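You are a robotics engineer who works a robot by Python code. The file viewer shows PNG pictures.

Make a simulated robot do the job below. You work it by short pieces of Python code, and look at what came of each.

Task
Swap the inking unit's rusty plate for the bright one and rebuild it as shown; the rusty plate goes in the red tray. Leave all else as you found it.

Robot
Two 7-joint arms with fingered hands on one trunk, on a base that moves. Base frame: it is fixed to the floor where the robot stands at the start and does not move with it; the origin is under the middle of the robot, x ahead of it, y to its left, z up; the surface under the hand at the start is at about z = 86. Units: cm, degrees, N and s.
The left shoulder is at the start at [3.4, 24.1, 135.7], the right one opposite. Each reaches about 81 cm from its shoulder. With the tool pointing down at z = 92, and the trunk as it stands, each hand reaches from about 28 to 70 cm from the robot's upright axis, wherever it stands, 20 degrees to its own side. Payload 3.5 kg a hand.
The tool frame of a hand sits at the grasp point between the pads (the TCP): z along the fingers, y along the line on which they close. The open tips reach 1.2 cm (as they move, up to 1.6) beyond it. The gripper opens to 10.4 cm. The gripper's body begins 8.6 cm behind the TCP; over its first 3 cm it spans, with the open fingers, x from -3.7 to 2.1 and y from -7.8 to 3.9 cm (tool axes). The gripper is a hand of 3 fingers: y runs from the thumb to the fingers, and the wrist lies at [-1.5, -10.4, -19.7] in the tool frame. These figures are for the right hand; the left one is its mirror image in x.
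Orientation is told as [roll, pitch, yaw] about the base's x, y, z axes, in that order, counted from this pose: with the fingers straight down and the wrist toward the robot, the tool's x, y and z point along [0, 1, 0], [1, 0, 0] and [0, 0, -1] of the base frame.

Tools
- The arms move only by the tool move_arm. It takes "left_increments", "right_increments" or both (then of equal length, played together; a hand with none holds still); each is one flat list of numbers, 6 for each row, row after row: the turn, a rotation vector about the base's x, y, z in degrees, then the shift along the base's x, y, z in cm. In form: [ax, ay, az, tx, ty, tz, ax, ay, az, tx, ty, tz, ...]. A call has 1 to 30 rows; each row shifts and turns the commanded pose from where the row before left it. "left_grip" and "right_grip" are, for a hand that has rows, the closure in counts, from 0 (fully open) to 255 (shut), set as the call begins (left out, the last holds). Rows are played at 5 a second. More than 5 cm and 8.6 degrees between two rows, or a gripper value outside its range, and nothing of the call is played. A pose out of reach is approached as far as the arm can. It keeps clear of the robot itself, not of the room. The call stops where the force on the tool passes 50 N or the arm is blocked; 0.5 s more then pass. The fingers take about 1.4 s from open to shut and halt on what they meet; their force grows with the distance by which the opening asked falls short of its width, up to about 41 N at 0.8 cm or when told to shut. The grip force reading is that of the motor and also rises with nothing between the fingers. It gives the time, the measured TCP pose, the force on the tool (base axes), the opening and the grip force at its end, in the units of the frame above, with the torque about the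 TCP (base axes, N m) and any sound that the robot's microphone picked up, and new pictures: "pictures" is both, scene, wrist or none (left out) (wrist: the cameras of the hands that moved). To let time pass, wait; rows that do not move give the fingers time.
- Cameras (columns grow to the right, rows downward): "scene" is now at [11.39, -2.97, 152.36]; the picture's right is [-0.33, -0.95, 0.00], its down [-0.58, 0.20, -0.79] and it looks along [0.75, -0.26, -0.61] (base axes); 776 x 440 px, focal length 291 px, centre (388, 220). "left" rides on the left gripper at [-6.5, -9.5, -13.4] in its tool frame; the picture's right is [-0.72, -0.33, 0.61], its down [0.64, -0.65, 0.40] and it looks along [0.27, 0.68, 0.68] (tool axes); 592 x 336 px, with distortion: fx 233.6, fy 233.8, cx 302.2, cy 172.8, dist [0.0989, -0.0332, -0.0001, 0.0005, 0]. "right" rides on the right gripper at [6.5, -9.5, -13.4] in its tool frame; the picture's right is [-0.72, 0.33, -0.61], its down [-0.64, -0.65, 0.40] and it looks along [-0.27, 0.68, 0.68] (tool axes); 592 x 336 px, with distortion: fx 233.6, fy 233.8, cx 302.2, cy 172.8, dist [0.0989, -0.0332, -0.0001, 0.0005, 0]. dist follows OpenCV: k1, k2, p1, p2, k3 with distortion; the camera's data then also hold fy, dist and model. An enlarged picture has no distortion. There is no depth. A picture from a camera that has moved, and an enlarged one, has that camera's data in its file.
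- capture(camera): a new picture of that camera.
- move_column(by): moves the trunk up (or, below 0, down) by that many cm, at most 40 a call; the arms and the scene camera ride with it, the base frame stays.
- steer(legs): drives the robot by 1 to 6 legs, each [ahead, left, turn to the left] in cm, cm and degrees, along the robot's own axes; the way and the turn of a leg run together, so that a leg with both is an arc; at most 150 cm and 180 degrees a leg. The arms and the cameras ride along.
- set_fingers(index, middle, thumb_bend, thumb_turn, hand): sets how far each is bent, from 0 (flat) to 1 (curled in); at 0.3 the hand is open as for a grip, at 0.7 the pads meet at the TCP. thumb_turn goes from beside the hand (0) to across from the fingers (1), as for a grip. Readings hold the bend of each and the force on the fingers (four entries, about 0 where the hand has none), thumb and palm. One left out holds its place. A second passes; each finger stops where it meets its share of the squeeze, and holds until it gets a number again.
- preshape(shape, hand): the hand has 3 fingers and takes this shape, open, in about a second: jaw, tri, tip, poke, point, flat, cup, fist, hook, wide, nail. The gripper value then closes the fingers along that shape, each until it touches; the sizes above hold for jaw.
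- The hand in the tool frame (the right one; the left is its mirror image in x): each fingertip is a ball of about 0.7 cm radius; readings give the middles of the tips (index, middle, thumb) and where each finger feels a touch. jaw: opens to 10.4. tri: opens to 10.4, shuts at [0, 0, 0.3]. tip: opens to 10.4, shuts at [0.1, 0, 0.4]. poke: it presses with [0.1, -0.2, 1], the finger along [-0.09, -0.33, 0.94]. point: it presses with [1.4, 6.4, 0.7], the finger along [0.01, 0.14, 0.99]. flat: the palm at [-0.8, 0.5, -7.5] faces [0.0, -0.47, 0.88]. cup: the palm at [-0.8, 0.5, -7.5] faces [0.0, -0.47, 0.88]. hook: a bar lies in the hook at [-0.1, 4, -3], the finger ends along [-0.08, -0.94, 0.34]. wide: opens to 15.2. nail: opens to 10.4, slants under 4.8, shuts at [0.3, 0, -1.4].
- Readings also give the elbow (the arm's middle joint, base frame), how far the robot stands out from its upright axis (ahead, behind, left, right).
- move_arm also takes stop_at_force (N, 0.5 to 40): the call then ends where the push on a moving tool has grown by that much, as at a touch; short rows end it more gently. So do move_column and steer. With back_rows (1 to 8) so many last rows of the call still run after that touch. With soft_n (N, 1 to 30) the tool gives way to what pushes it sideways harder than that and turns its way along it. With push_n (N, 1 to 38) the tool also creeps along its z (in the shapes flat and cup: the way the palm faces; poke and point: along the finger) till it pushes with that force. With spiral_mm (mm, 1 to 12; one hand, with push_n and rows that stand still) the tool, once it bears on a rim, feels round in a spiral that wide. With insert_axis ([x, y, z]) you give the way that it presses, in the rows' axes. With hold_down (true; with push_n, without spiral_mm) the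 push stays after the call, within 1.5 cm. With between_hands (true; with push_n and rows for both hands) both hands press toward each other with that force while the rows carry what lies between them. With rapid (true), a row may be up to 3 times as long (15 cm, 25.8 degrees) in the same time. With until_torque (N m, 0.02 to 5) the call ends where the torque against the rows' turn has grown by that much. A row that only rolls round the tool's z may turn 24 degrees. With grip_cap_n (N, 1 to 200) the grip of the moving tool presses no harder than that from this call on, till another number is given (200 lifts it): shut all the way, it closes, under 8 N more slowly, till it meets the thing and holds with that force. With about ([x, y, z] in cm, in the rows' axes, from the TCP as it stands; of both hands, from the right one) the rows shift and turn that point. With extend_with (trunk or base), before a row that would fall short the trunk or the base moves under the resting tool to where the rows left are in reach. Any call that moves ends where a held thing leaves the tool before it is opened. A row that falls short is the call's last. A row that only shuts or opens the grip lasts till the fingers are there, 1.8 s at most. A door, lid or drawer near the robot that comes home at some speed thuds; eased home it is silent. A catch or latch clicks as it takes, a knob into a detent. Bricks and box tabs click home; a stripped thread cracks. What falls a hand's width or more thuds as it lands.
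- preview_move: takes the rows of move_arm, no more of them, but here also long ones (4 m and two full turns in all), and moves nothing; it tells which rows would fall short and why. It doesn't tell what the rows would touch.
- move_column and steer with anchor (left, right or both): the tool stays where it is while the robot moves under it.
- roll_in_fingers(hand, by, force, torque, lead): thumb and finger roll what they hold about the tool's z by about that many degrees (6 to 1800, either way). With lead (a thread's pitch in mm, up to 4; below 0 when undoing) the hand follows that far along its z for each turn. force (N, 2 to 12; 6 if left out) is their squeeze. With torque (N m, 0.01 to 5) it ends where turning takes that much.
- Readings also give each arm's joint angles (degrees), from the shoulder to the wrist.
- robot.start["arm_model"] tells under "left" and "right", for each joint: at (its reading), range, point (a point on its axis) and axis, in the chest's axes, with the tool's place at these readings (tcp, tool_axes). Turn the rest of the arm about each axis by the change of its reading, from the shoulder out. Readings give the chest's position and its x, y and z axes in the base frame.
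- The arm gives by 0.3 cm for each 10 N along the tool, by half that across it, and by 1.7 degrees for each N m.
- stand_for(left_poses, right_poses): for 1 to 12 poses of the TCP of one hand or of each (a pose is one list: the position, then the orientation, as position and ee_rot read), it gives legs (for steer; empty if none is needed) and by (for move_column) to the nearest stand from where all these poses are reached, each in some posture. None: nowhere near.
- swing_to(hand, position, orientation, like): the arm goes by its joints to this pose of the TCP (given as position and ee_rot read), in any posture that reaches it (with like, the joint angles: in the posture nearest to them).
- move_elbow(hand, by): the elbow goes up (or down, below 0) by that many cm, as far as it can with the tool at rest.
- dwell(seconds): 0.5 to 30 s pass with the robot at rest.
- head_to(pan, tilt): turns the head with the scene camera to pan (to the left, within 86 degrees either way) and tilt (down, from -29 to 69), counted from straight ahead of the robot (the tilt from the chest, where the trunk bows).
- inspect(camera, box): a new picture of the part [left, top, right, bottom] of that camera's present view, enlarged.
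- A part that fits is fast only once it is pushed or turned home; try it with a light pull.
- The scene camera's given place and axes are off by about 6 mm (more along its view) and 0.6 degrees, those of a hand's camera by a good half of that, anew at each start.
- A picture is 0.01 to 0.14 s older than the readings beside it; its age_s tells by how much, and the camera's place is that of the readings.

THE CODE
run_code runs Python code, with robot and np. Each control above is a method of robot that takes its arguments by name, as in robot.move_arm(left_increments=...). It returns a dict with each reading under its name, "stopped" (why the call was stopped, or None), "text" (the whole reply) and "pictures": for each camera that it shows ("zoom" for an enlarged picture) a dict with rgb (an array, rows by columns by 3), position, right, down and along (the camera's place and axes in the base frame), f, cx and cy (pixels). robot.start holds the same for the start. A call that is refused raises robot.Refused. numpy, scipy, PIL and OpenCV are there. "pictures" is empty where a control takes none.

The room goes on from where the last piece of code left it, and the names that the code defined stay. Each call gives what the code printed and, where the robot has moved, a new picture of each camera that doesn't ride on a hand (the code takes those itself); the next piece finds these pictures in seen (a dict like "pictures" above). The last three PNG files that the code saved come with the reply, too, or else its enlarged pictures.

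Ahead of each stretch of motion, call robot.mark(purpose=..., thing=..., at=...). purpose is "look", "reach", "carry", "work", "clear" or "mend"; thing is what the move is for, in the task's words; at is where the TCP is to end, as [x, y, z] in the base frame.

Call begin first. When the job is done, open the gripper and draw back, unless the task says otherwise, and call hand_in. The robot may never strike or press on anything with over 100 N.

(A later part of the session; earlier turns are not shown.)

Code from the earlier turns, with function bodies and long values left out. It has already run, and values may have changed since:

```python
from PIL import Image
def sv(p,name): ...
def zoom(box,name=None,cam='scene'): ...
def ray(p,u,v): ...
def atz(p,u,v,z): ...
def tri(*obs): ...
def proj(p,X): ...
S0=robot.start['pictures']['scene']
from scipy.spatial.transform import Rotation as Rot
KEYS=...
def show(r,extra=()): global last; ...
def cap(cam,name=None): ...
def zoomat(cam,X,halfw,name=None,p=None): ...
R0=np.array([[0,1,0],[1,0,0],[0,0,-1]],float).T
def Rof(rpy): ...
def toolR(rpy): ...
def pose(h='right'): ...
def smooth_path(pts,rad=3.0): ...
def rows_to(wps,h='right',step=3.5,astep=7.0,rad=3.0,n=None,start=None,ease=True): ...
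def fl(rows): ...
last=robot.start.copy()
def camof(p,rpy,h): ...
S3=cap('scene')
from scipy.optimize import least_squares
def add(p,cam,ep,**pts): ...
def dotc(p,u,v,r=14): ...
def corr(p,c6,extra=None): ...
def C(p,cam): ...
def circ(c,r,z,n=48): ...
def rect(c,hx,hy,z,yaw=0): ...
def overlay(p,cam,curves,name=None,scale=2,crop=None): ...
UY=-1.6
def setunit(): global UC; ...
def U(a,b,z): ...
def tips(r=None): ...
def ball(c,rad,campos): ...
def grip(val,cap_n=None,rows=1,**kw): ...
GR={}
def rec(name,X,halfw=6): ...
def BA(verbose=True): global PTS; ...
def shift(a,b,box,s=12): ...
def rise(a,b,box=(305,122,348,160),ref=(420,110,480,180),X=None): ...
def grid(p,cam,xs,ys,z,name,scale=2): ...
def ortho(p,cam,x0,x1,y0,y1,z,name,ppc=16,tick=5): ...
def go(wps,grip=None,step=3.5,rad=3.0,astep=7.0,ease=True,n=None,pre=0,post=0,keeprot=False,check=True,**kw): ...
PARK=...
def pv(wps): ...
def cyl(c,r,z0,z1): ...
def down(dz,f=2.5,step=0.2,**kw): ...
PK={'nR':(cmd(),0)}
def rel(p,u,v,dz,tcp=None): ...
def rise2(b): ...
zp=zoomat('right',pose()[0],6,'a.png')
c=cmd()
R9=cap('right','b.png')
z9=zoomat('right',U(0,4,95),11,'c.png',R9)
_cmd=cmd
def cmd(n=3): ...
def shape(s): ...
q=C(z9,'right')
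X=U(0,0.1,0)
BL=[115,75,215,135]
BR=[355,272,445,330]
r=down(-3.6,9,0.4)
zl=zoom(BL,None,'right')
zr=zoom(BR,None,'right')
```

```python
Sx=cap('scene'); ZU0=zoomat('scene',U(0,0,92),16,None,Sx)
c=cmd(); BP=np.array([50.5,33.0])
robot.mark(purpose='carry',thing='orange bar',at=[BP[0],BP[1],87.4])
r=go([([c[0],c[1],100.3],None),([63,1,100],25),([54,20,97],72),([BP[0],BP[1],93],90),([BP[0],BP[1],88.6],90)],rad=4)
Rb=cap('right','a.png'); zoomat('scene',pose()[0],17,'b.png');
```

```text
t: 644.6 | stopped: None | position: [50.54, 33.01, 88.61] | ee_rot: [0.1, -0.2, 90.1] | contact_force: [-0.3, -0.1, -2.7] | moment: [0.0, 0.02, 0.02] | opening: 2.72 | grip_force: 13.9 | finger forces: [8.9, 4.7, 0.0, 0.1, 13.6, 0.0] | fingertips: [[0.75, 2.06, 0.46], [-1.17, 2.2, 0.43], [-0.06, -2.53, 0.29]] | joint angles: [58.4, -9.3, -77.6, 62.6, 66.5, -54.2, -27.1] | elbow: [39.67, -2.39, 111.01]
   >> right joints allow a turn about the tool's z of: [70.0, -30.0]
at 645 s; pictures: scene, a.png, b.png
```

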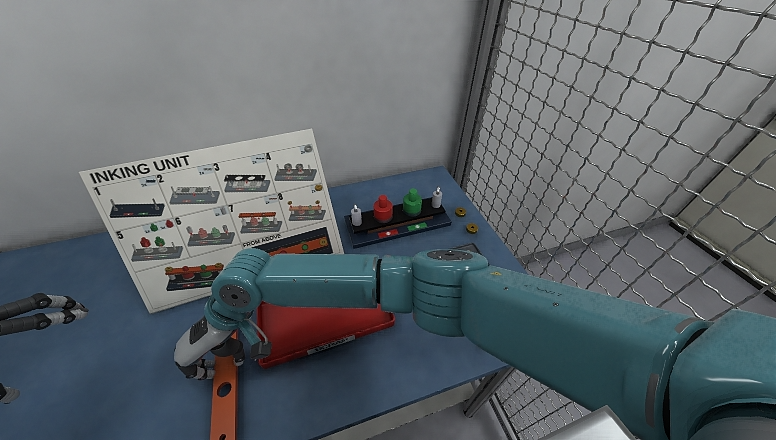

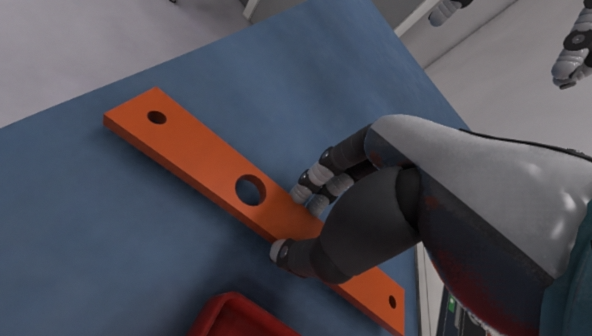

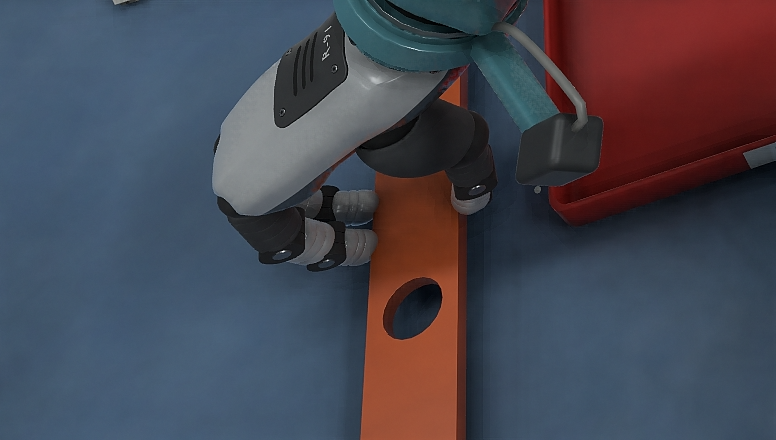

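```python
r=go([([50.5,33.6,88.0],90)],n=1)
r=down(1.0,3.5,0.2); cb=cmd(); print(cb)
robot.mark(purpose='clear',thing='orange bar',at=[50.5,33.6,92])
r=grip(125)
Rb=cap('right','a.png'); GR['bar_park']=dict(cmd=cmd(),pose=pose(),full=Rb,zl=zoom(BL,None,'right'),zr=zoom(BR,None,'right'))
Image.fromarray(np.hstack([GR['bar_park']['zl']['rgb'],GR['bar_park']['zr']['rgb']])).save('b.png')
ZU1=zoomat('scene',U(0,0,92),16,'c.png')
```

```text
t: 645.3 | stopped: None | position: [50.49, 33.51, 87.96] | ee_rot: [0.2, -0.1, 90.1] | contact_force: [-0.7, 0.3, -2.5] | moment: [0.01, 0.02, 0.01] | opening: 2.86 | grip_force: 13.9 | finger forces: [8.2, 5.1, 0.0, 0.1, 13.4, 0.1] | fingertips: [[0.54, 1.98, 0.41], [-1.03, 2.14, 0.42], [-0.06, -2.53, 0.29]] | joint angles: [59.0, -10.9, -79.0, 59.4, 68.0, -52.5, -28.2] | elbow: [39.59, -1.99, 111.02]
   >> right joints allow a turn about the tool's z of: [70.0, -20.0]
t: 647.1 | stopped: stopped in row 5 (right hand): the force on the tool changed by as much as was asked; the commanded pose now lies on the row's line, as far along as the tool got | position: [50.63, 33.67, 87.21] | ee_rot: [0.1, -0.2, 90.1] | contact_force: [0.0, -0.1, -1.3] | moment: [-0.01, 0.03, 0.03] | opening: 2.86 | grip_force: 13.7 | finger forces: [8.6, 5.1, 0.1, 0.1, 13.8, 0.0] | fingertips: [[0.54, 1.98, 0.41], [-1.03, 2.14, 0.42], [-0.06, -2.53, 0.29]] | joint angles: [62.7, -10.7, -86.4, 58.2, 74.7, -47.4, -27.1] | elbow: [40.75, -1.84, 112.55]
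   >> right joints allow a turn about the tool's z of: [80.0, -20.0]
   >> stopped in row 5 (right hand): the force on the tool changed by as much as was asked; the commanded pose now lies on the row's line, as far along as the tool got
[50.48 33.6  87.27]
t: 648.4 | stopped: None | position: [50.64, 33.67, 87.2] | ee_rot: [0.1, -0.2, 90.1] | contact_force: [0.1, -1.0, -0.8] | moment: [-0.02, 0.01, 0.02] | opening: 5.09 | grip_force: 0.2 | finger forces: [0.1, 0.0, 0.0, 0.0, 0.0, 0.0] | fingertips: [[0.61, 3.32, 0.37], [-1.05, 3.32, 0.41], [-0.02, -3.48, 0.34]] | joint angles: [62.7, -10.7, -86.4, 58.2, 74.7, -47.4, -27.2] | elbow: [40.24, -1.79, 112.3]
   >> right joints allow a turn about the tool's z of: [80.0, -20.0]
at 648 s; pictures: scene, a.png, b.png, c.png
```

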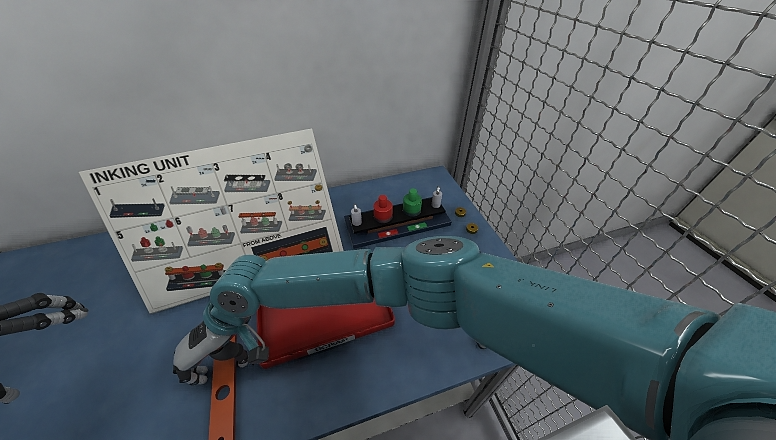

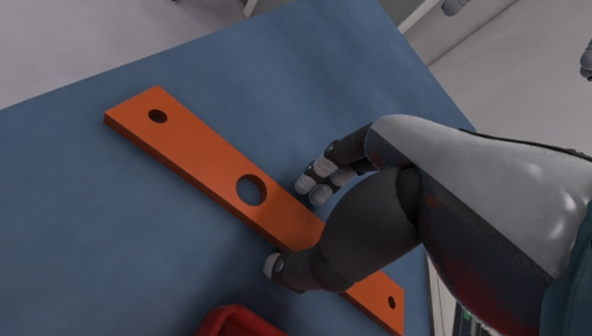

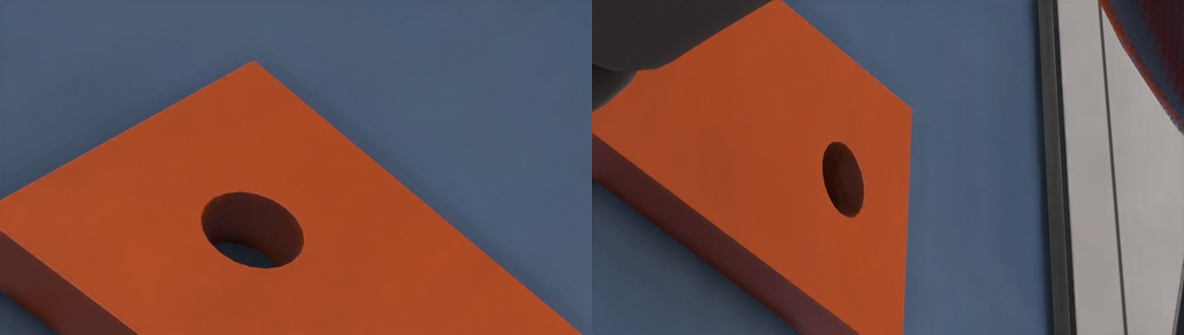

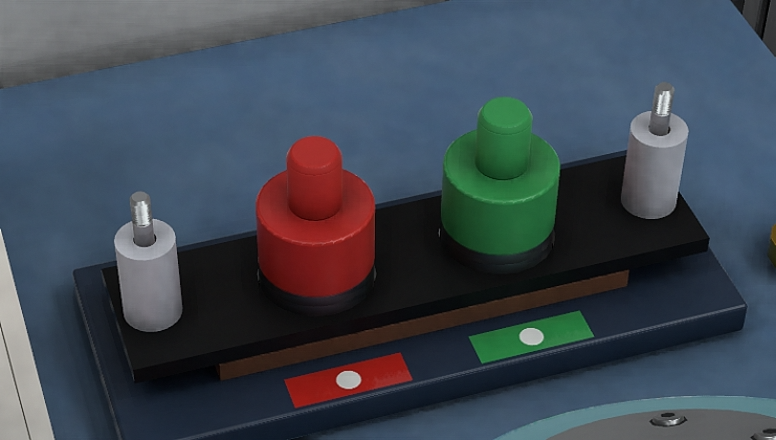

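```python
cv_=[]
for s in (1,-1):
    cv_+=cyl(U(0,11*s,0),1.2,89.85,94.1)+cyl(U(0,4*s,0),2.35,91.0,93.6)+[circ(U(0,4*s,0),1.05,96.5),circ(U(0,11*s,0),0.3,96.25),circ(U(0,4*s,0),2.35,89.85)]
cv_+=[rect(UC,2.9,12.5,89.85,UY),rect(UC,2.9,12.5,89.25,UY),rect(UC,2.85,9,89.0,UY)]
overlay(ZU1,'scene',cv_,'a.png');
ZL1=zoomat('left',U(0,0,92),15); overlay(ZL1,'left',cv_,'b.png');
```

```text
at 648 s; pictures: a.png, b.png
```

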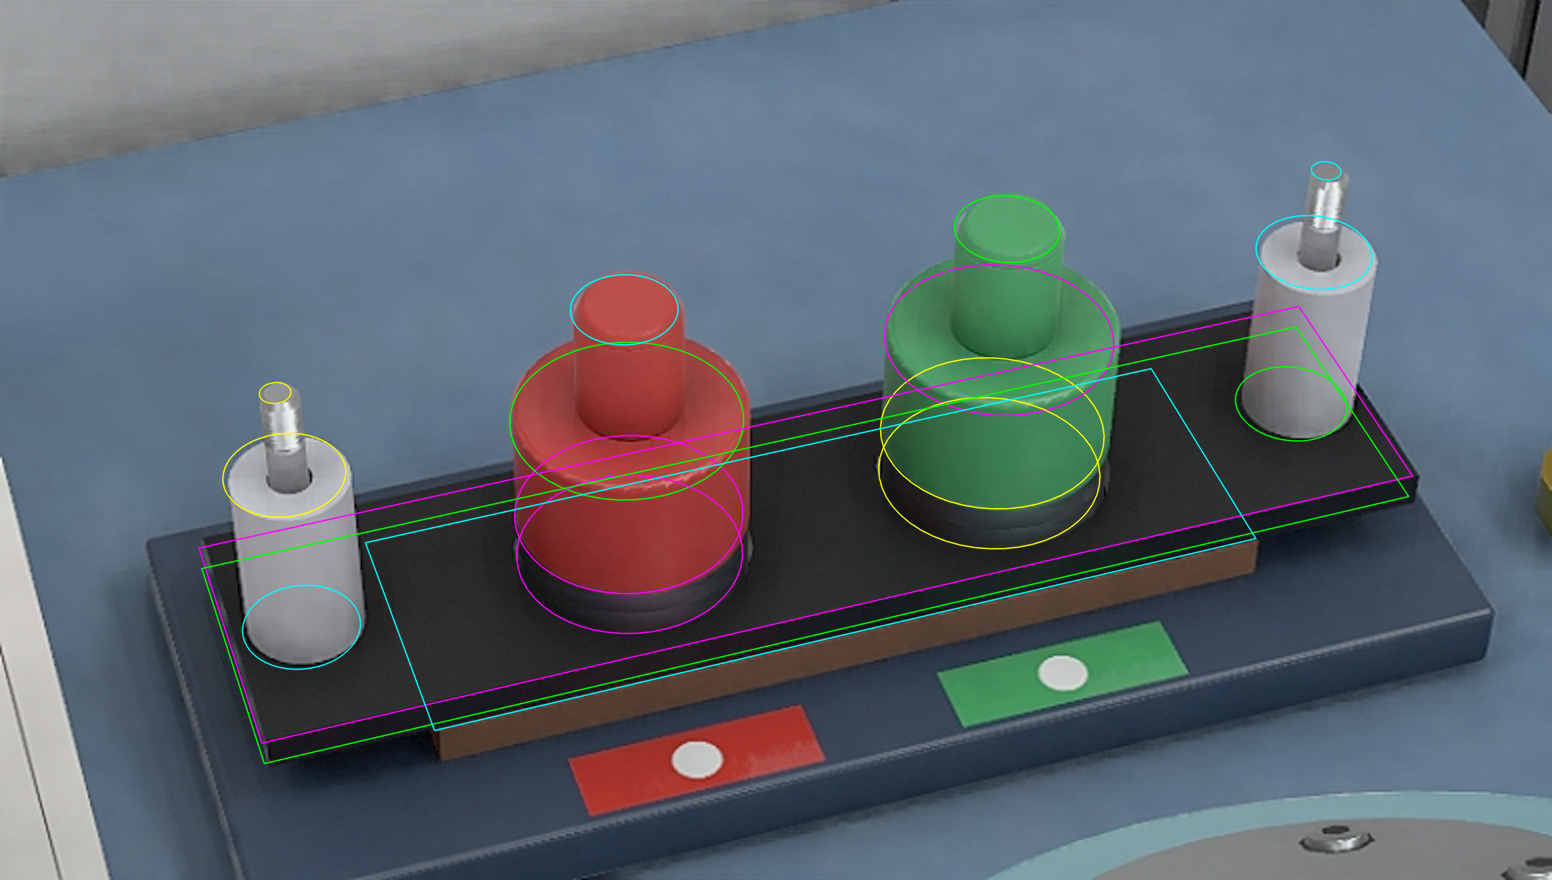

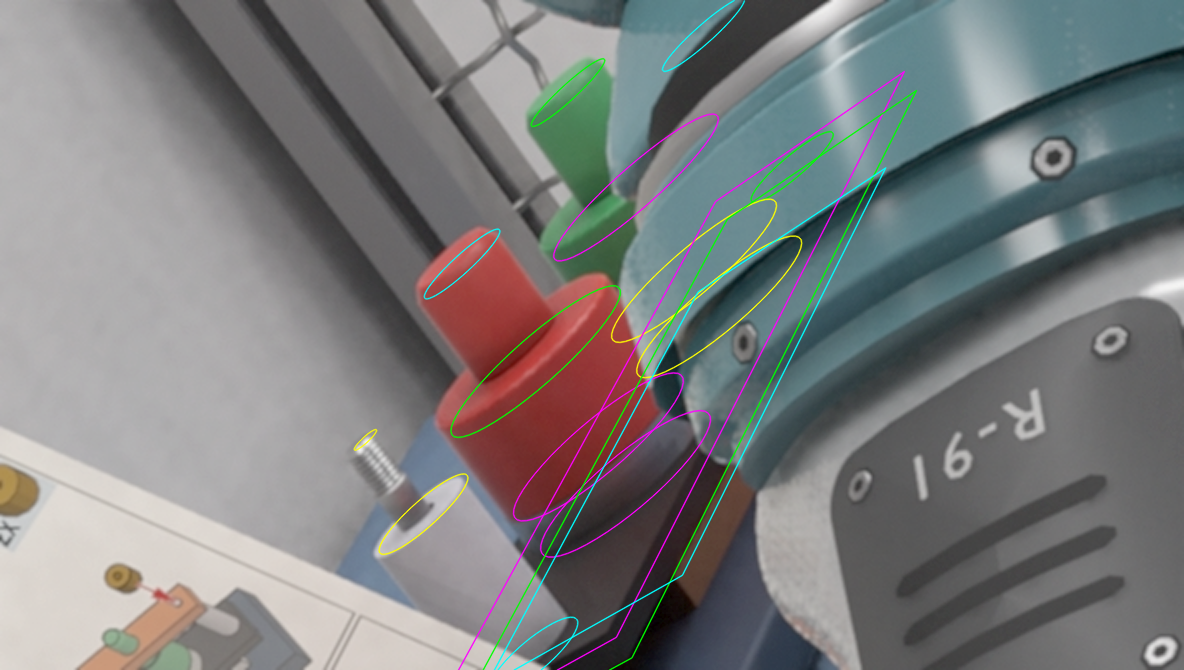

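```python
STUD={'L':np.array([75.56,1.47]),'R':np.array([74.90,-20.47])}
def tcp_for(xy,yaw,ox=-0.15,oy=-0.1):
    T=toolR([0,0,yaw]); return np.array([xy[0],xy[1]])-(T@[ox,oy,0])[:2]
c=cmd(); t=tcp_for(STUD['L'],UY)
robot.mark(purpose='reach',thing='left spacer',at=[t[0],t[1],93.3])
r=go([([c[0],c[1],95],90),([55,16,99],55),([64,1.5,100.5],8),([t[0],t[1],100],UY),([t[0],t[1],96.3],UY)],rad=4,grip=135)
z=zoomat('right',[*STUD['L'],94.5],5,'a.png'); print(cmd())
```

```text
t: 653.8 | stopped: None | position: [75.75, 1.68, 96.3] | ee_rot: [0.0, 0.3, -1.5] | contact_force: [0.3, 0.6, -0.9] | moment: [0.0, -0.02, 0.02] | opening: 4.84 | grip_force: 0.0 | finger forces: [0.0, 0.1, 0.0, 0.0, 0.0, 0.0] | fingertips: [[0.6, 3.11, 0.37], [-1.1, 3.24, 0.43], [-0.02, -3.31, 0.31]] | joint angles: [73.5, 18.4, -75.1, 65.1, 40.3, -64.2, 52.7] | elbow: [43.37, -16.88, 117.84]
   >> right joints allow a turn about the tool's z of: [50.0, -60.0]
[75.68  1.66 96.29]
at 654 s; pictures: scene, a.png
```

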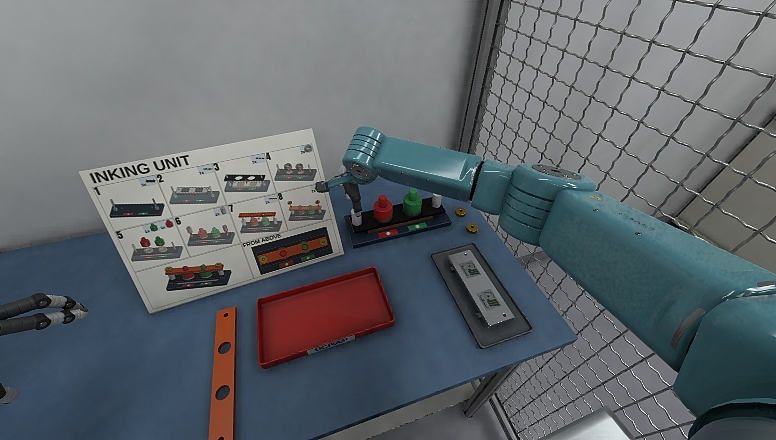

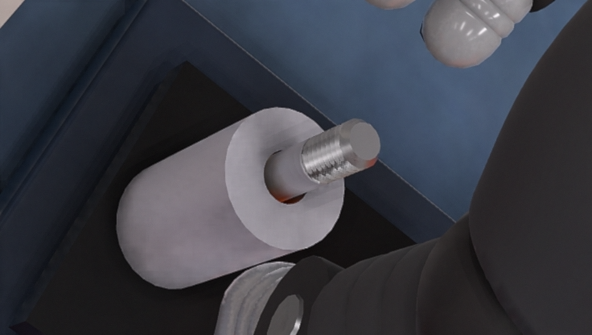

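```python
c=cmd(); s1=c+rel(z,365,141,96.23-c[2]); s2=c+rel(z,285,178,94.1-c[2]); print(s1,s2)
STUDV={'L':[(s1,'yaw-1.6')],'R':[]}
t=tcp_for(s2,UY)
r=go([([t[0],t[1],93.3],UY)],step=1.2,stop_at_force=5)
if not r['stopped']:
    r=grip(255,10); print(r['right_touch'])
    SB=[240,150,360,260]
    GR['sL']=dict(cmd=cmd(),pose=pose(),z=zoom(SB,'a.png','right'))
    robot.mark(purpose='carry',thing='left spacer',at=[PARK['sL'][0],PARK['sL'][1],89.8])
    r=down(-7.3,6,0.6); GR['sL']['z2']=zoom(SB,'b.png','right'); zoomat('left',U(0,11,98),7,'c.png')
```

```text
[75.63  1.51 96.23] [75.49  1.55 94.1 ]
t: 655.5 | stopped: None | position: [75.59, 1.8, 93.22] | ee_rot: [-0.1, 0.2, -1.8] | contact_force: [0.0, -0.8, -0.4] | moment: [-0.01, 0.0, 0.01] | opening: 4.84 | grip_force: 0.0 | finger forces: [0.0, 0.1, 0.0, 0.0, 0.0, 0.0] | fingertips: [[0.6, 3.11, 0.37], [-1.1, 3.24, 0.43], [-0.02, -3.31, 0.31]] | joint angles: [70.8, 17.2, -75.6, 62.4, 37.8, -61.1, 53.7] | elbow: [43.2, -16.48, 116.39]
   >> right joints allow a turn about the tool's z of: [50.0, -60.0]
t: 657.1 | stopped: None | position: [75.71, 1.73, 93.31] | ee_rot: [-0.1, 0.1, -1.9] | contact_force: [3.1, 1.0, -0.4] | moment: [0.04, -0.02, 0.0] | opening: 1.37 | grip_force: 9.9 | finger forces: [8.1, 4.0, 0.1, 0.0, 7.7, 0.1] | fingertips: [[0.57, 1.21, 0.47], [-1.09, 1.25, 0.43], [-0.06, -1.77, 0.31]] | joint angles: [70.8, 17.2, -75.6, 62.2, 37.8, -61.0, 53.7] | elbow: [43.29, -16.67, 116.35]
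   >> right joints allow a turn about the tool's z of: [50.0, -60.0]
[[0.4, 0.79, 0.52], [-0.84, 0.75, 0.43], [-0.22, -1.35, 0.26]]
t: 660.4 | stopped: None | position: [75.6, 1.87, 100.67] | ee_rot: [-0.1, 0.2, -1.9] | contact_force: [-0.3, -0.8, 0.0] | moment: [-0.01, 0.0, -0.01] | opening: 1.24 | grip_force: 9.9 | finger forces: [7.4, 4.0, 0.1, 0.0, 10.0, 0.0] | fingertips: [[0.63, 1.12, 0.51], [-1.12, 1.19, 0.45], [-0.06, -1.77, 0.31]] | joint angles: [77.1, 19.6, -73.7, 68.9, 42.5, -69.6, 52.7] | elbow: [43.72, -17.7, 119.53]
   >> right joints allow a turn about the tool's z of: [60.0, -70.0]
at 660 s; pictures: scene, a.png, b.png, c.png
```

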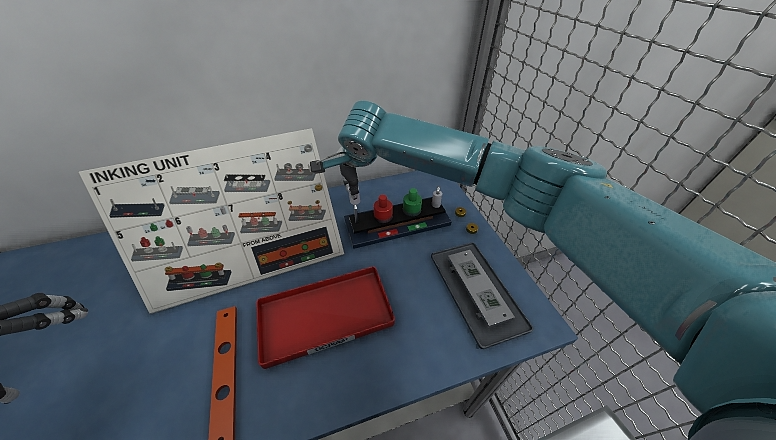

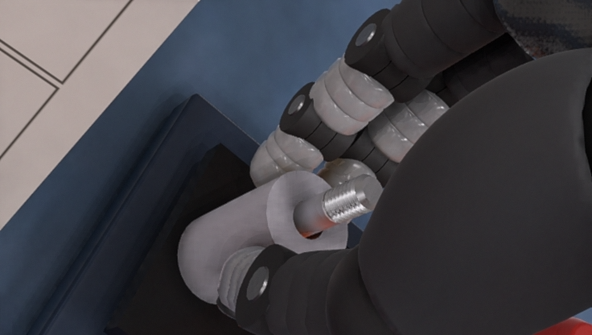

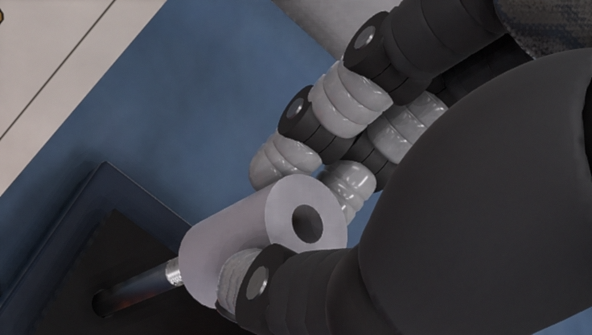

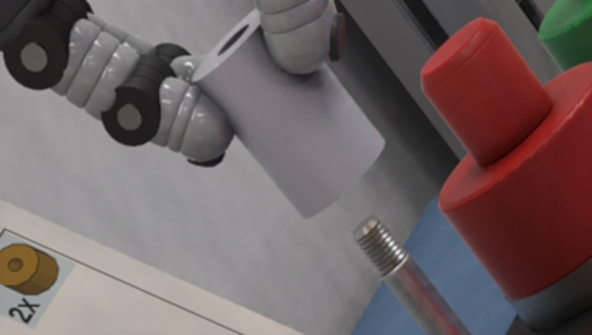

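```python
def park(name,ztouch,zc,yaw=UY,f=3,opening=135,via=()):
    c=cmd(); x,y=PARK[name]
    d=np.array([x,y])-c[:2]; d/=np.linalg.norm(d)
    r=go([([c[0],c[1],max(c[2]+0.3,zc)],None)]+list(via)+[([x-2.5*d[0],y-2.5*d[1],max(zc-3,ztouch+5)],yaw),([x,y,ztouch+3],yaw),([x,y,ztouch+0.6],yaw)],rad=2.5)
    r=down(1.2,f,0.2)
    assert r['stopped'],'no touch'
    robot.mark(purpose='clear',thing=NAME[name],at=[x,y,ztouch+6])
    r=grip(opening)
    GR[name+'_park']=dict(cmd=cmd(),pose=pose(),z=zoom(SB,'a.png','right')); print(GR[name+'_park']['cmd'])
NAME=dict(sL='left spacer',sR='right spacer',pL='red plunger',pR='green plunger',rL='left ring',rR='right ring')
park('sL',89.77,101)
```

```text
t: 663.6 | stopped: None | position: [45.47, -2.76, 90.37] | ee_rot: [0.2, -0.1, -1.5] | contact_force: [-0.2, 0.9, -0.2] | moment: [0.0, 0.0, 0.05] | opening: 1.21 | grip_force: 9.9 | finger forces: [7.1, 3.5, 0.0, 0.0, 9.2, 0.1] | fingertips: [[0.63, 1.12, 0.51], [-1.12, 1.19, 0.45], [-0.06, -1.77, 0.31]] | joint angles: [50.5, 50.8, -88.2, 137.1, 10.4, -87.3, 89.4] | elbow: [31.19, -31.72, 112.73]
   >> right joints allow a turn about the tool's z of: [30.0, -70.0]
t: 665.4 | stopped: stopped in row 6 (right hand): the force on the tool changed by as much as was asked; the commanded pose now lies on the row's line, as far along as the tool got | position: [45.56, -2.62, 89.48] | ee_rot: [0.2, 0.0, -1.5] | contact_force: [-0.1, 0.9, -0.2] | moment: [0.01, -0.05, 0.01] | opening: 1.28 | grip_force: 9.8 | finger forces: [6.8, 3.0, 0.0, 0.0, 9.7, 0.1] | fingertips: [[0.69, 0.98, 0.46], [-1.15, 1.29, 0.42], [-0.06, -1.77, 0.31]] | joint angles: [50.4, 50.4, -89.7, 135.4, 9.3, -85.9, 90.3] | elbow: [31.44, -31.73, 112.56]
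   >> right joints allow a turn about the tool's z of: [30.0, -70.0]
   >> stopped in row 6 (right hand): the force on the tool changed by as much as was asked; the commanded pose now lies on the row's line, as far along as the tool got
t: 667.0 | stopped: None | position: [45.56, -2.6, 89.5] | ee_rot: [0.2, 0.0, -1.5] | contact_force: [0.1, -0.2, 0.7] | moment: [-0.01, 0.04, -0.03] | opening: 4.67 | grip_force: 0.1 | finger forces: [0.1, 0.0, 0.0, 0.1, 0.1, 0.1] | fingertips: [[0.59, 3.21, 0.51], [-1.14, 3.15, 0.46], [0.02, -3.25, 0.32]] | joint angles: [50.4, 50.3, -89.6, 135.5, 9.3, -85.9, 90.2] | elbow: [31.44, -31.73, 112.56]
   >> right joints allow a turn about the tool's z of: [30.0, -70.0]
[45.47 -2.71 89.58]
at 667 s; pictures: scene, a.png
```

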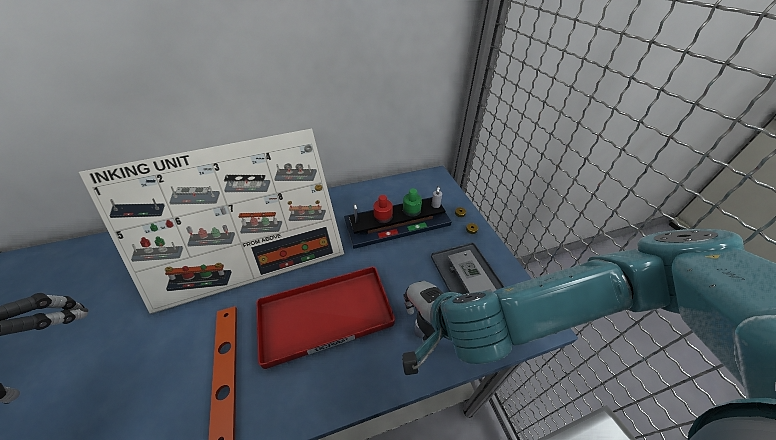

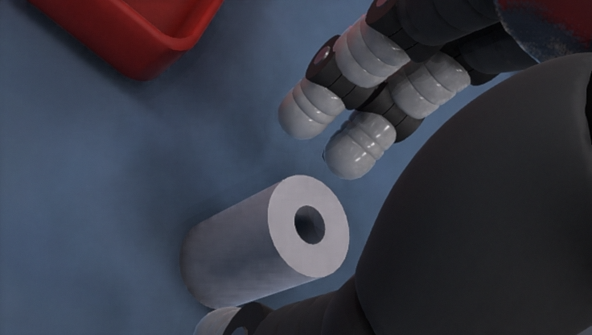

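```python
print(last['stands out'],last['robot x, y, heading'],'rightmost y',last['robot x, y, heading'][1]-last['stands out'][3])
a=zoom([455,0,640,110],'a.png'); 
Image.fromarray(S0['rgb'][0:130,410:640]).resize((920,520),Image.LANCZOS).save('b.png')
Image.fromarray(S3['rgb'][0:200,440:776]).resize((1344,800),Image.LANCZOS).save('c.png')
```

```text
[49.0, 24.0, 56.6, 51.5] [10.85, 13.78, -0.4] rightmost y -37.72
at 667 s; pictures: a.png, b.png, c.png
```

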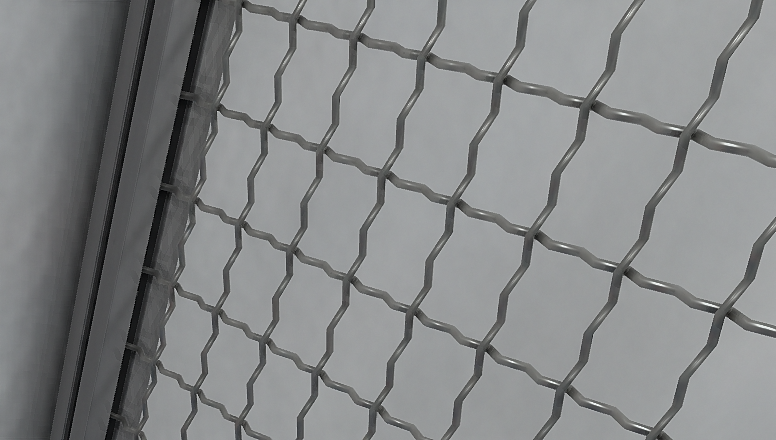

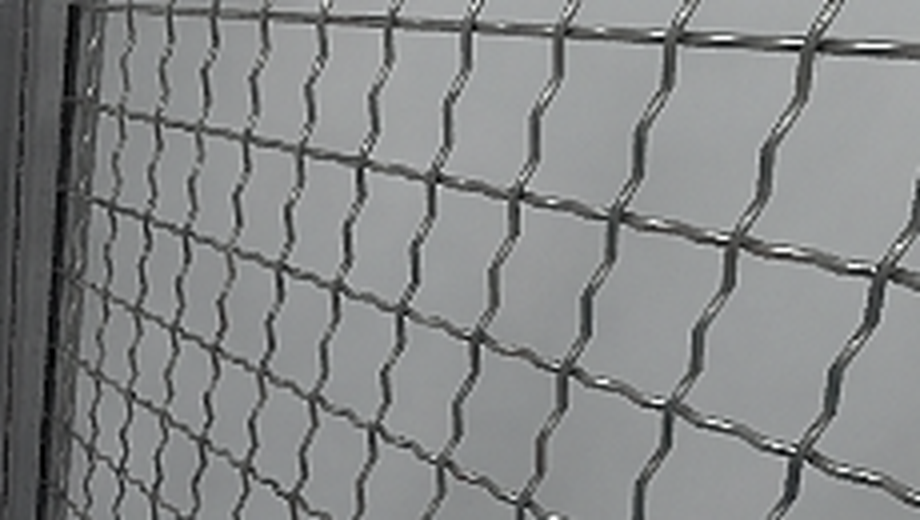

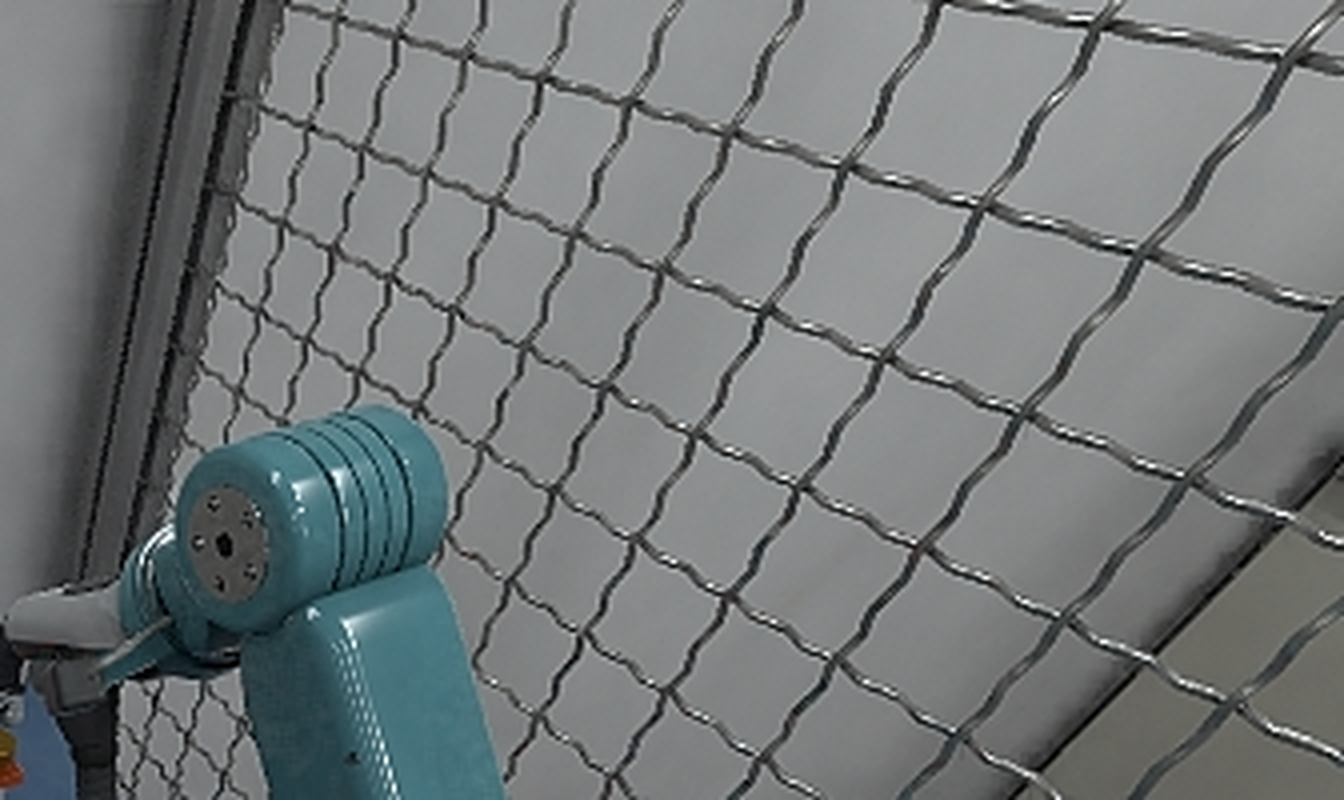

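```python
def slope(p,pts):
    xs=[]
    for u,v in pts:
        o,d=ray(C(p,'scene'),u,v); xs.append(d[0]/-d[1])
    return -np.polyfit(range(len(xs)),xs,1)[0],o[1]
s0,y0=slope(S0,[(410+a/4,b/4) for a,b in [(303,150),(363,162),(433,178),(518,194),(618,215),(735,240),(880,272)]])
s3,y3=slope(S3,[(440+a/4,b/4) for a,b in [(402,36),(468,55),(545,78),(630,103),(730,133),(845,166),(985,206),(1145,252)]])
Y=(s0*y0-s3*y3)/(s0-s3); print(s0,s3,y0,y3,'fence y',Y,'mesh',s0*(y0-Y))
```

```text
0.12804549765067508 0.09263079152940008 -2.82645180975976 11.085968956930856 fence y -39.21581342963302 mesh 4.659493917807048
at 667 s; pictures: none, as the robot has not moved
```

```python
A0={(0,0):(303,150),(1,0):(363,162),(2,0):(433,178),(3,0):(518,194),(4,0):(618,215),(5,0):(735,240),(6,0):(880,272),(0,1):(282,267),(1,1):(338,287),(2,1):(403,310),(3,1):(478,336),(4,1):(565,369),(5,1):(671,405),(6,1):(800,453),(1,-1):(390,24),(2,-1):(468,28),(3,-1):(562,33),(4,-1):(674,39),(5,-1):(810,46),(-1,0):(250,137),(-2,0):(203,128)}
A3={(0,0):(402,36),(1,0):(468,55),(2,0):(545,78),(3,0):(630,103),(4,0):(730,133),(5,0):(845,166),(6,0):(985,206),(7,0):(1145,252),(2,1):(497,202),(3,1):(576,233),(4,1):(665,268),(5,1):(766,309),(6,1):(885,357),(7,1):(1023,412),(3,2):(526,347),(4,2):(605,387),(5,2):(697,434),(6,2):(803,486),(7,2):(922,546),(8,2):(1068,619),(8,1):(1188,479)}
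def res(x):
    Y0,yaw,s,sz,x0,z0,x3,z3=x; r=[]
    for A,p,ou,xx,zz in ((A0,S0,410,x0,z0),(A3,S3,440,x3,z3)):
        q=C(p,'scene')
        for (i,j),(a,b) in A.items():
            X=xx-i*s; r+=list(proj(q,[X,Y0+np.tan(np.radians(yaw))*(X-30),zz-j*sz])-[ou+a/4,b/4])
    return r
f=least_squares(res,[-41,-1.5,5,7,70,140,80,135]); print(f.x,np.sqrt(np.mean(f.fun**2)),np.sqrt(np.diag(np.linalg.inv(f.jac.T@f.jac)))*0.4)
```

```text
[-38.16  -2.43   4.85   4.78  65.08 146.12  79.47 131.8 ] 0.27575466567969104 [0.27 0.14 0.03 0.03 0.36 0.05 0.3  0.06]
at 667 s; pictures: none, as the robot has not moved
```

```python
KEYS.append('stands out')
robot.mark(purpose='clear',thing='left spacer',at=[45.5,-2.7,89.6])
r=robot.move_elbow(hand='right',by=-12); show(r); print('rightmost y',last['robot x, y, heading'][1]-last['stands out'][3])
zoom(SB,'a.png','right');
```

```text
t: 668.8 | stopped: None | position: [45.54, -2.59, 89.51] | ee_rot: [0.1, -0.2, -1.5] | contact_force: [0.1, -0.2, 0.3] | moment: [0.0, 0.01, -0.04] | opening: 4.67 | grip_force: 0.0 | finger forces: [0.0, 0.0, 0.0, 0.0, 0.0, 0.0] | fingertips: [[0.59, 3.21, 0.51], [-1.14, 3.15, 0.46], [0.02, -3.25, 0.32]] | joint angles: [2.7, 30.2, -35.9, 135.7, -3.5, -88.5, 46.7] | elbow: [17.37, -23.73, 100.54] | stands out: [49.0, 24.0, 56.5, 45.1]
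rightmost y -31.32
at 669 s; pictures: scene, a.png
```

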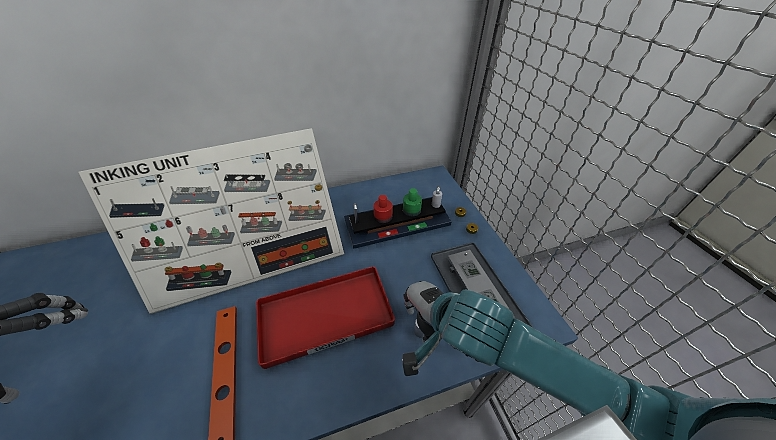

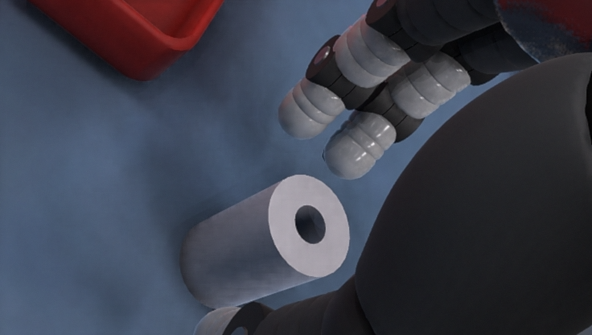

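```python
AM=robot.start['arm_model']['right']; AX=np.array(AM['axis']); AX/=np.linalg.norm(AX,axis=1)[:,None]; PT=np.array(AM['point']); Q0=np.array(AM['at']); RNG=np.array(AM['range'])
def rodr(a,t):
    K=np.array([[0,-a[2],a[1]],[a[2],0,-a[0]],[-a[1],a[0],0]]); return np.eye(3)+np.sin(t)*K+(1-np.cos(t))*K@K
def FK(q):
    Rm=np.array(last['chest axes']).T; t=np.array(last['chest position'],float); pts=[];axs=[]
    for i in range(7):
        pts.append(Rm@PT[i]+t); axs.append(Rm@AX[i])
        Ri=rodr(AX[i],np.radians(q[i]-Q0[i])); t=t+Rm@(PT[i]-Ri@PT[i]); Rm=Rm@Ri
    return Rm@np.array(AM['tcp'])+t,Rm@np.array(AM['tool_axes']).T,np.array(pts),np.array(axs)
def simulate(rows,q=None,W=None,k0=0.0):
    q=np.array(last['right_joint angles'] if q is None else q,float); p,Rm,_,_=FK(q); out=[]
    W=np.ones(7) if W is None else W
    for row in rows:
        for s in range(2):
            p=p+row[3:]/2; Rm=Rot.from_rotvec(np.radians(row[:3]/2)).as_matrix()@Rm
            for it in range(4):
                pc,Rc,pts,axs=FK(q); J=np.vstack([np.cross(axs,pc-pts).T,axs.T*20]); e=np.r_[p-pc,20*Rot.from_matrix(Rm@Rc.T).as_rotvec()]
                w=W.copy()
                for _ in range(3):
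                    dq=np.degrees(w*(J.T@np.linalg.solve((J*w)@J.T+0.05*np.eye(6),e)))
                    bad=((q+dq<RNG[:,0]+1)|(q+dq>RNG[:,1]-1))&(w>1e-6)
                    if not bad.any(): break
                    w[bad]=1e-7
                q=q+dq
        out.append(np.r_[q,FK(q)[2][3],FK(q)[2][5]])
    return np.array(out)
q=last['right_joint angles']; print(FK(q)[0],FK(q)[2][3],last['right_elbow'])
def test(q,wps,rad=3):
    p,Rm,_,_=FK(q); rpy=Rot.from_matrix(Rm@R0.T).as_euler('xyz',degrees=True)
    return simulate(rows_to(wps,start=(p,rpy),rad=rad),q)[-1]
print(test([77.1,19.6,-73.7,68.9,42.5,-69.6,52.7],[([48,-2.3,98],UY),([45.5,-2.7,93],UY),([45.5,-2.7,90.4],UY)]),'\n real 50.5 50.8 -88.2 137.1 10.4 -87.3 89.4 | 31.2 -31.7 112.7')
print(test([52.0,16.6,-24.1,73.5,18.7,-77.8,19.1],[([75.2,-9.4,100.3],None),([63,1,100],25),([54,20,97],72),([50.5,33,93],90),([50.5,33,88.6],90)],4),'\n real 58.4 -9.3 -77.6 62.6 66.5 -54.2 -27.1 | 39.7 -2.4 111')
print(test([62.7,-10.7,-86.4,58.2,74.7,-47.4,-27.2],[([50.5,33.6,95],90),([55,16,99],55),([64,1.5,100.5],8),([75.7,1.6,100],UY),([75.7,1.6,96.3],UY)],4),'\n real 73.5 18.4 -75.1 65.1 40.3 -64.2 52.7 | 43.4 -16.9 117.8')
print(test([61.5,8.9,-28.9,53.1,45.5,-70.2,-27.9],[([75.7,1.5,100.8],None),([67,-25,100],2),([65.9,-27,95],0),([65.9,-27,88.6],0)]),'\n real 26.2 35.8 -8 81.4 36.1 -63.4 1.1 | 27.7 -27.2 105.7')
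```

```text
[45.38 -2.7  89.65] [ 17.13 -23.91 100.7 ] [17.37, -23.73, 100.54]
[ 50.68  50.17 -88.26 136.53  10.57 -87.58  89.52  31.23 -31.52 112.85  35.02  -3.92 110.12] 
 real 50.5 50.8 -88.2 137.1 10.4 -87.3 89.4 | 31.2 -31.7 112.7
[ 45.69 -14.93 -56.09  62.2   47.34 -66.65 -36.29  35.64  -0.12 107.29  52.02  22.56 108.32] 
 real 58.4 -9.3 -77.6 62.6 66.5 -54.2 -27.1 | 39.7 -2.4 111
[ 72.45  18.16 -73.22  64.97  38.8  -64.55  52.08  43.3  -16.98 117.39  65.22   0.38 116.02] 
 real 73.5 18.4 -75.1 65.1 40.3 -64.2 52.7 | 43.4 -16.9 117.8
[ 26.59  35.56  -8.18  80.79  35.72 -62.91   1.37  27.6  -27.4  105.8   55.46 -28.52 108.32] 
 real 26.2 35.8 -8 81.4 36.1 -63.4 1.1 | 27.7 -27.2 105.7
at 669 s; pictures: none, as the robot has not moved
```

```python
def go(wps,grip=None,step=3.5,rad=3.0,astep=7.0,ease=True,n=None,pre=0,post=0,check=True,dry=False,ylim=-28.3,**kw):
    st=(cmd(),pose()[1])
    rows=rows_to(wps,step=step,rad=rad,astep=astep,ease=ease,n=n,start=st)
    rows=np.vstack([np.zeros((pre,6)),rows,np.zeros((post,6))])
    if check:
        t=robot.preview_move(right_increments=fl(rows))['text']
        if not t.startswith('every'): raise RuntimeError(t)
        s=simulate(rows)
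        if len(rows)>4 or dry: print('elbow ymin %.1f zmin %.1f wrist ymin %.1f'%(s[:,8].min(),s[:,9].min(),s[:,11].min()),'q end',s[-1,:7].round())
        if s[:,8].min()<ylim or s[:,11].min()<-30: raise RuntimeError('fence')
    if dry: return
    a=dict(right_increments=fl(rows),**kw)
    if grip is not None: a['right_grip']=int(grip)
    r=robot.move_arm(**a); show(r); return r
PK['sL']=GR['sL_park']['cmd']+rel(GR['sL_park']['z'],310,225,90.55-GR['sL_park']['cmd'][2],GR['sL_park']['pose'][0]); print(PK['sL'])
c=cmd(); t=tcp_for(STUD['R'],UY)
robot.mark(purpose='reach',thing='right spacer',at=[t[0],t[1],93.3])
r=go([([c[0],c[1],94.5],UY),([64,-14,100],UY),([t[0],t[1],100.3],UY),([t[0],t[1],96.3],UY)],rad=3,grip=135)
z=zoomat('right',[*STUD['R'],94.5],5,'a.png'); print(cmd())
```

```text
[45.2  -3.16 90.55]
elbow ymin -25.5 zmin 100.7 wrist ymin -21.6 q end [ 50.  27. -20.  68.  30. -70.   8.]
t: 672.4 | stopped: None | position: [75.09, -20.14, 96.19] | ee_rot: [0.1, -0.3, -1.4] | contact_force: [-0.1, 0.0, 0.1] | moment: [-0.01, 0.02, 0.03] | opening: 4.67 | grip_force: 0.1 | finger forces: [0.1, 0.0, 0.0, 0.1, 0.0, 0.0] | fingertips: [[0.59, 3.21, 0.51], [-1.14, 3.15, 0.46], [0.02, -3.25, 0.32]] | joint angles: [49.9, 26.7, -19.5, 67.4, 29.2, -69.5, 7.7] | elbow: [36.99, -22.61, 110.35] | stands out: [70.7, 24.0, 56.6, 43.7]
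   >> right joints allow a turn about the tool's z of: [80.0, -50.0]
[ 75.   -20.33  96.29]
at 672 s; pictures: scene, a.png
```

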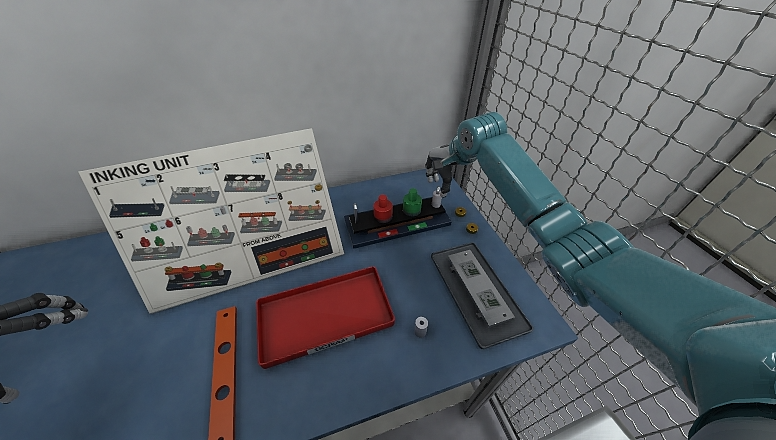

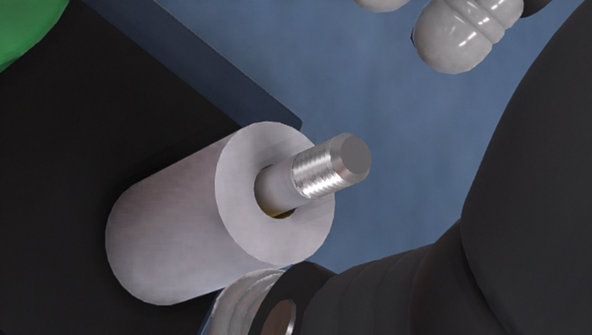

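```python
c=cmd(); s1=c+rel(z,356,156,96.23-c[2]); s2=c+rel(z,275,194,94.05-c[2]); print(s1,s2); STUDV['R'].append((s1,'yaw-1.6'))
t=tcp_for((s1+s2)/2,UY)
r=go([([t[0],t[1],93.3],UY)],step=1.2,stop_at_force=5)
if not r['stopped']:
    r=grip(255,10); print(r['right_touch'])
    GR['sR']=dict(cmd=cmd(),pose=pose(),z=zoom(SB,None,'right'))
    robot.mark(purpose='carry',thing='right spacer',at=[PARK['sR'][0],PARK['sR'][1],89.6])
    r=down(-7.3,6,0.6); GR['sR']['z2']=zoom(SB,'b.png','right')
    assert not r['stopped'] and r['right_opening']>0.8
    park('sR',89.65,101)
```

```text
[ 74.66 -20.6   96.23] [ 74.54 -20.57  94.05]
t: 674.2 | stopped: None | position: [74.83, -20.32, 93.38] | ee_rot: [0.2, 0.2, -1.9] | contact_force: [0.3, -0.1, 0.2] | moment: [0.02, -0.02, 0.03] | opening: 4.67 | grip_force: 0.0 | finger forces: [0.0, 0.0, 0.0, 0.1, 0.0, 0.1] | fingertips: [[0.59, 3.21, 0.51], [-1.14, 3.15, 0.46], [0.02, -3.25, 0.32]] | joint angles: [48.0, 26.0, -19.6, 64.9, 28.5, -65.8, 7.5] | elbow: [36.89, -22.61, 109.78] | stands out: [70.4, 24.0, 56.6, 43.3]
   >> right joints allow a turn about the tool's z of: [80.0, -40.0]
t: 676.0 | stopped: None | position: [74.93, -20.19, 93.35] | ee_rot: [-0.2, 0.2, -1.7] | contact_force: [2.6, 0.9, -0.4] | moment: [-0.01, -0.08, -0.01] | opening: 1.29 | grip_force: 9.8 | finger forces: [8.2, 3.5, 0.0, 0.0, 7.9, 0.0] | fingertips: [[0.67, 1.15, 0.51], [-1.1, 1.3, 0.44], [-0.01, -1.79, 0.3]] | joint angles: [48.1, 25.9, -19.8, 64.8, 28.1, -65.9, 7.6] | elbow: [36.75, -22.62, 109.5] | stands out: [69.2, 24.0, 56.6, 43.2]
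   >> right joints allow a turn about the tool's z of: [80.0, -40.0]
[[0.45, 0.84, 0.48], [-0.88, 0.76, 0.39], [-0.19, -1.34, 0.33]]
t: 679.2 | stopped: None | position: [74.8, -20.33, 100.42] | ee_rot: [-0.2, 0.3, -1.8] | contact_force: [0.4, 0.6, -0.1] | moment: [-0.01, 0.03, -0.01] | opening: 1.15 | grip_force: 9.5 | finger forces: [7.4, 3.1, 0.1, 0.0, 9.6, 0.0] | fingertips: [[0.75, 1.09, 0.49], [-1.1, 1.3, 0.44], [-0.01, -1.79, 0.3]] | joint angles: [52.9, 27.8, -18.9, 71.4, 29.5, -76.7, 8.9] | elbow: [37.95, -23.38, 111.77] | stands out: [69.1, 24.0, 56.6, 44.2]
   >> right joints allow a turn about the tool's z of: [80.0, -50.0]
elbow ymin -27.4 zmin 102.4 wrist ymin -20.9 q end [ -6.  35. -20. 138.   6. -83.  40.]
t: 682.5 | stopped: None | position: [45.47, -9.22, 90.29] | ee_rot: [0.1, 0.1, -1.7] | contact_force: [0.1, -0.1, -0.5] | moment: [0.03, 0.0, -0.03] | opening: 1.14 | grip_force: 10.3 | finger forces: [7.3, 3.1, 0.0, 0.1, 9.7, 0.1] | fingertips: [[0.63, 1.15, 0.51], [-1.1, 1.3, 0.44], [-0.01, -1.79, 0.3]] | joint angles: [-5.6, 36.3, -20.1, 138.3, 6.7, -82.6, 40.7] | elbow: [13.98, -27.15, 102.71] | stands out: [49.0, 24.0, 56.6, 48.3]
   >> right joints allow a turn about the tool's z of: [60.0, -260.0]
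t: 684.1 | stopped: stopped in row 6 (right hand): the force on the tool changed by as much as was asked; the commanded pose now lies on the row's line, as far along as the tool got | position: [45.45, -9.15, 89.58] | ee_rot: [0.1, 0.1, -1.7] | contact_force: [0.0, -0.1, 0.7] | moment: [0.0, -0.01, 0.03] | opening: 1.1 | grip_force: 9.8 | finger forces: [7.6, 3.1, 0.1, 0.0, 10.0, 0.0] | fingertips: [[0.63, 1.15, 0.51], [-1.09, 1.19, 0.41], [-0.01, -1.79, 0.3]] | joint angles: [-6.2, 36.2, -20.3, 137.4, 6.1, -81.3, 40.7] | elbow: [13.95, -27.35, 102.62] | stands out: [49.0, 24.0, 56.6, 48.2]
   >> right joints allow a turn about the tool's z of: [70.0, -260.0]
   >> stopped in row 6 (right hand): the force on the tool changed by as much as was asked; the commanded pose now lies on the row's line, as far along as the tool got
t: 685.6 | stopped: None | position: [45.46, -9.15, 89.55] | ee_rot: [0.1, 0.1, -1.7] | contact_force: [0.1, 1.4, 0.6] | moment: [-0.01, 0.01, 0.01] | opening: 4.83 | grip_force: 0.0 | finger forces: [0.1, 0.0, 0.0, 0.0, 0.0, 0.1] | fingertips: [[0.56, 3.18, 0.38], [-0.99, 3.08, 0.53], [0.05, -3.33, 0.3]] | joint angles: [-6.2, 36.2, -20.3, 137.3, 6.1, -81.2, 40.7] | elbow: [13.95, -27.35, 102.62] | stands out: [49.0, 24.0, 56.6, 48.2]
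   >> right joints allow a turn about the tool's z of: [70.0, -260.0]
[45.52 -9.15 89.61]
at 686 s; pictures: scene, b.png, a.png
```

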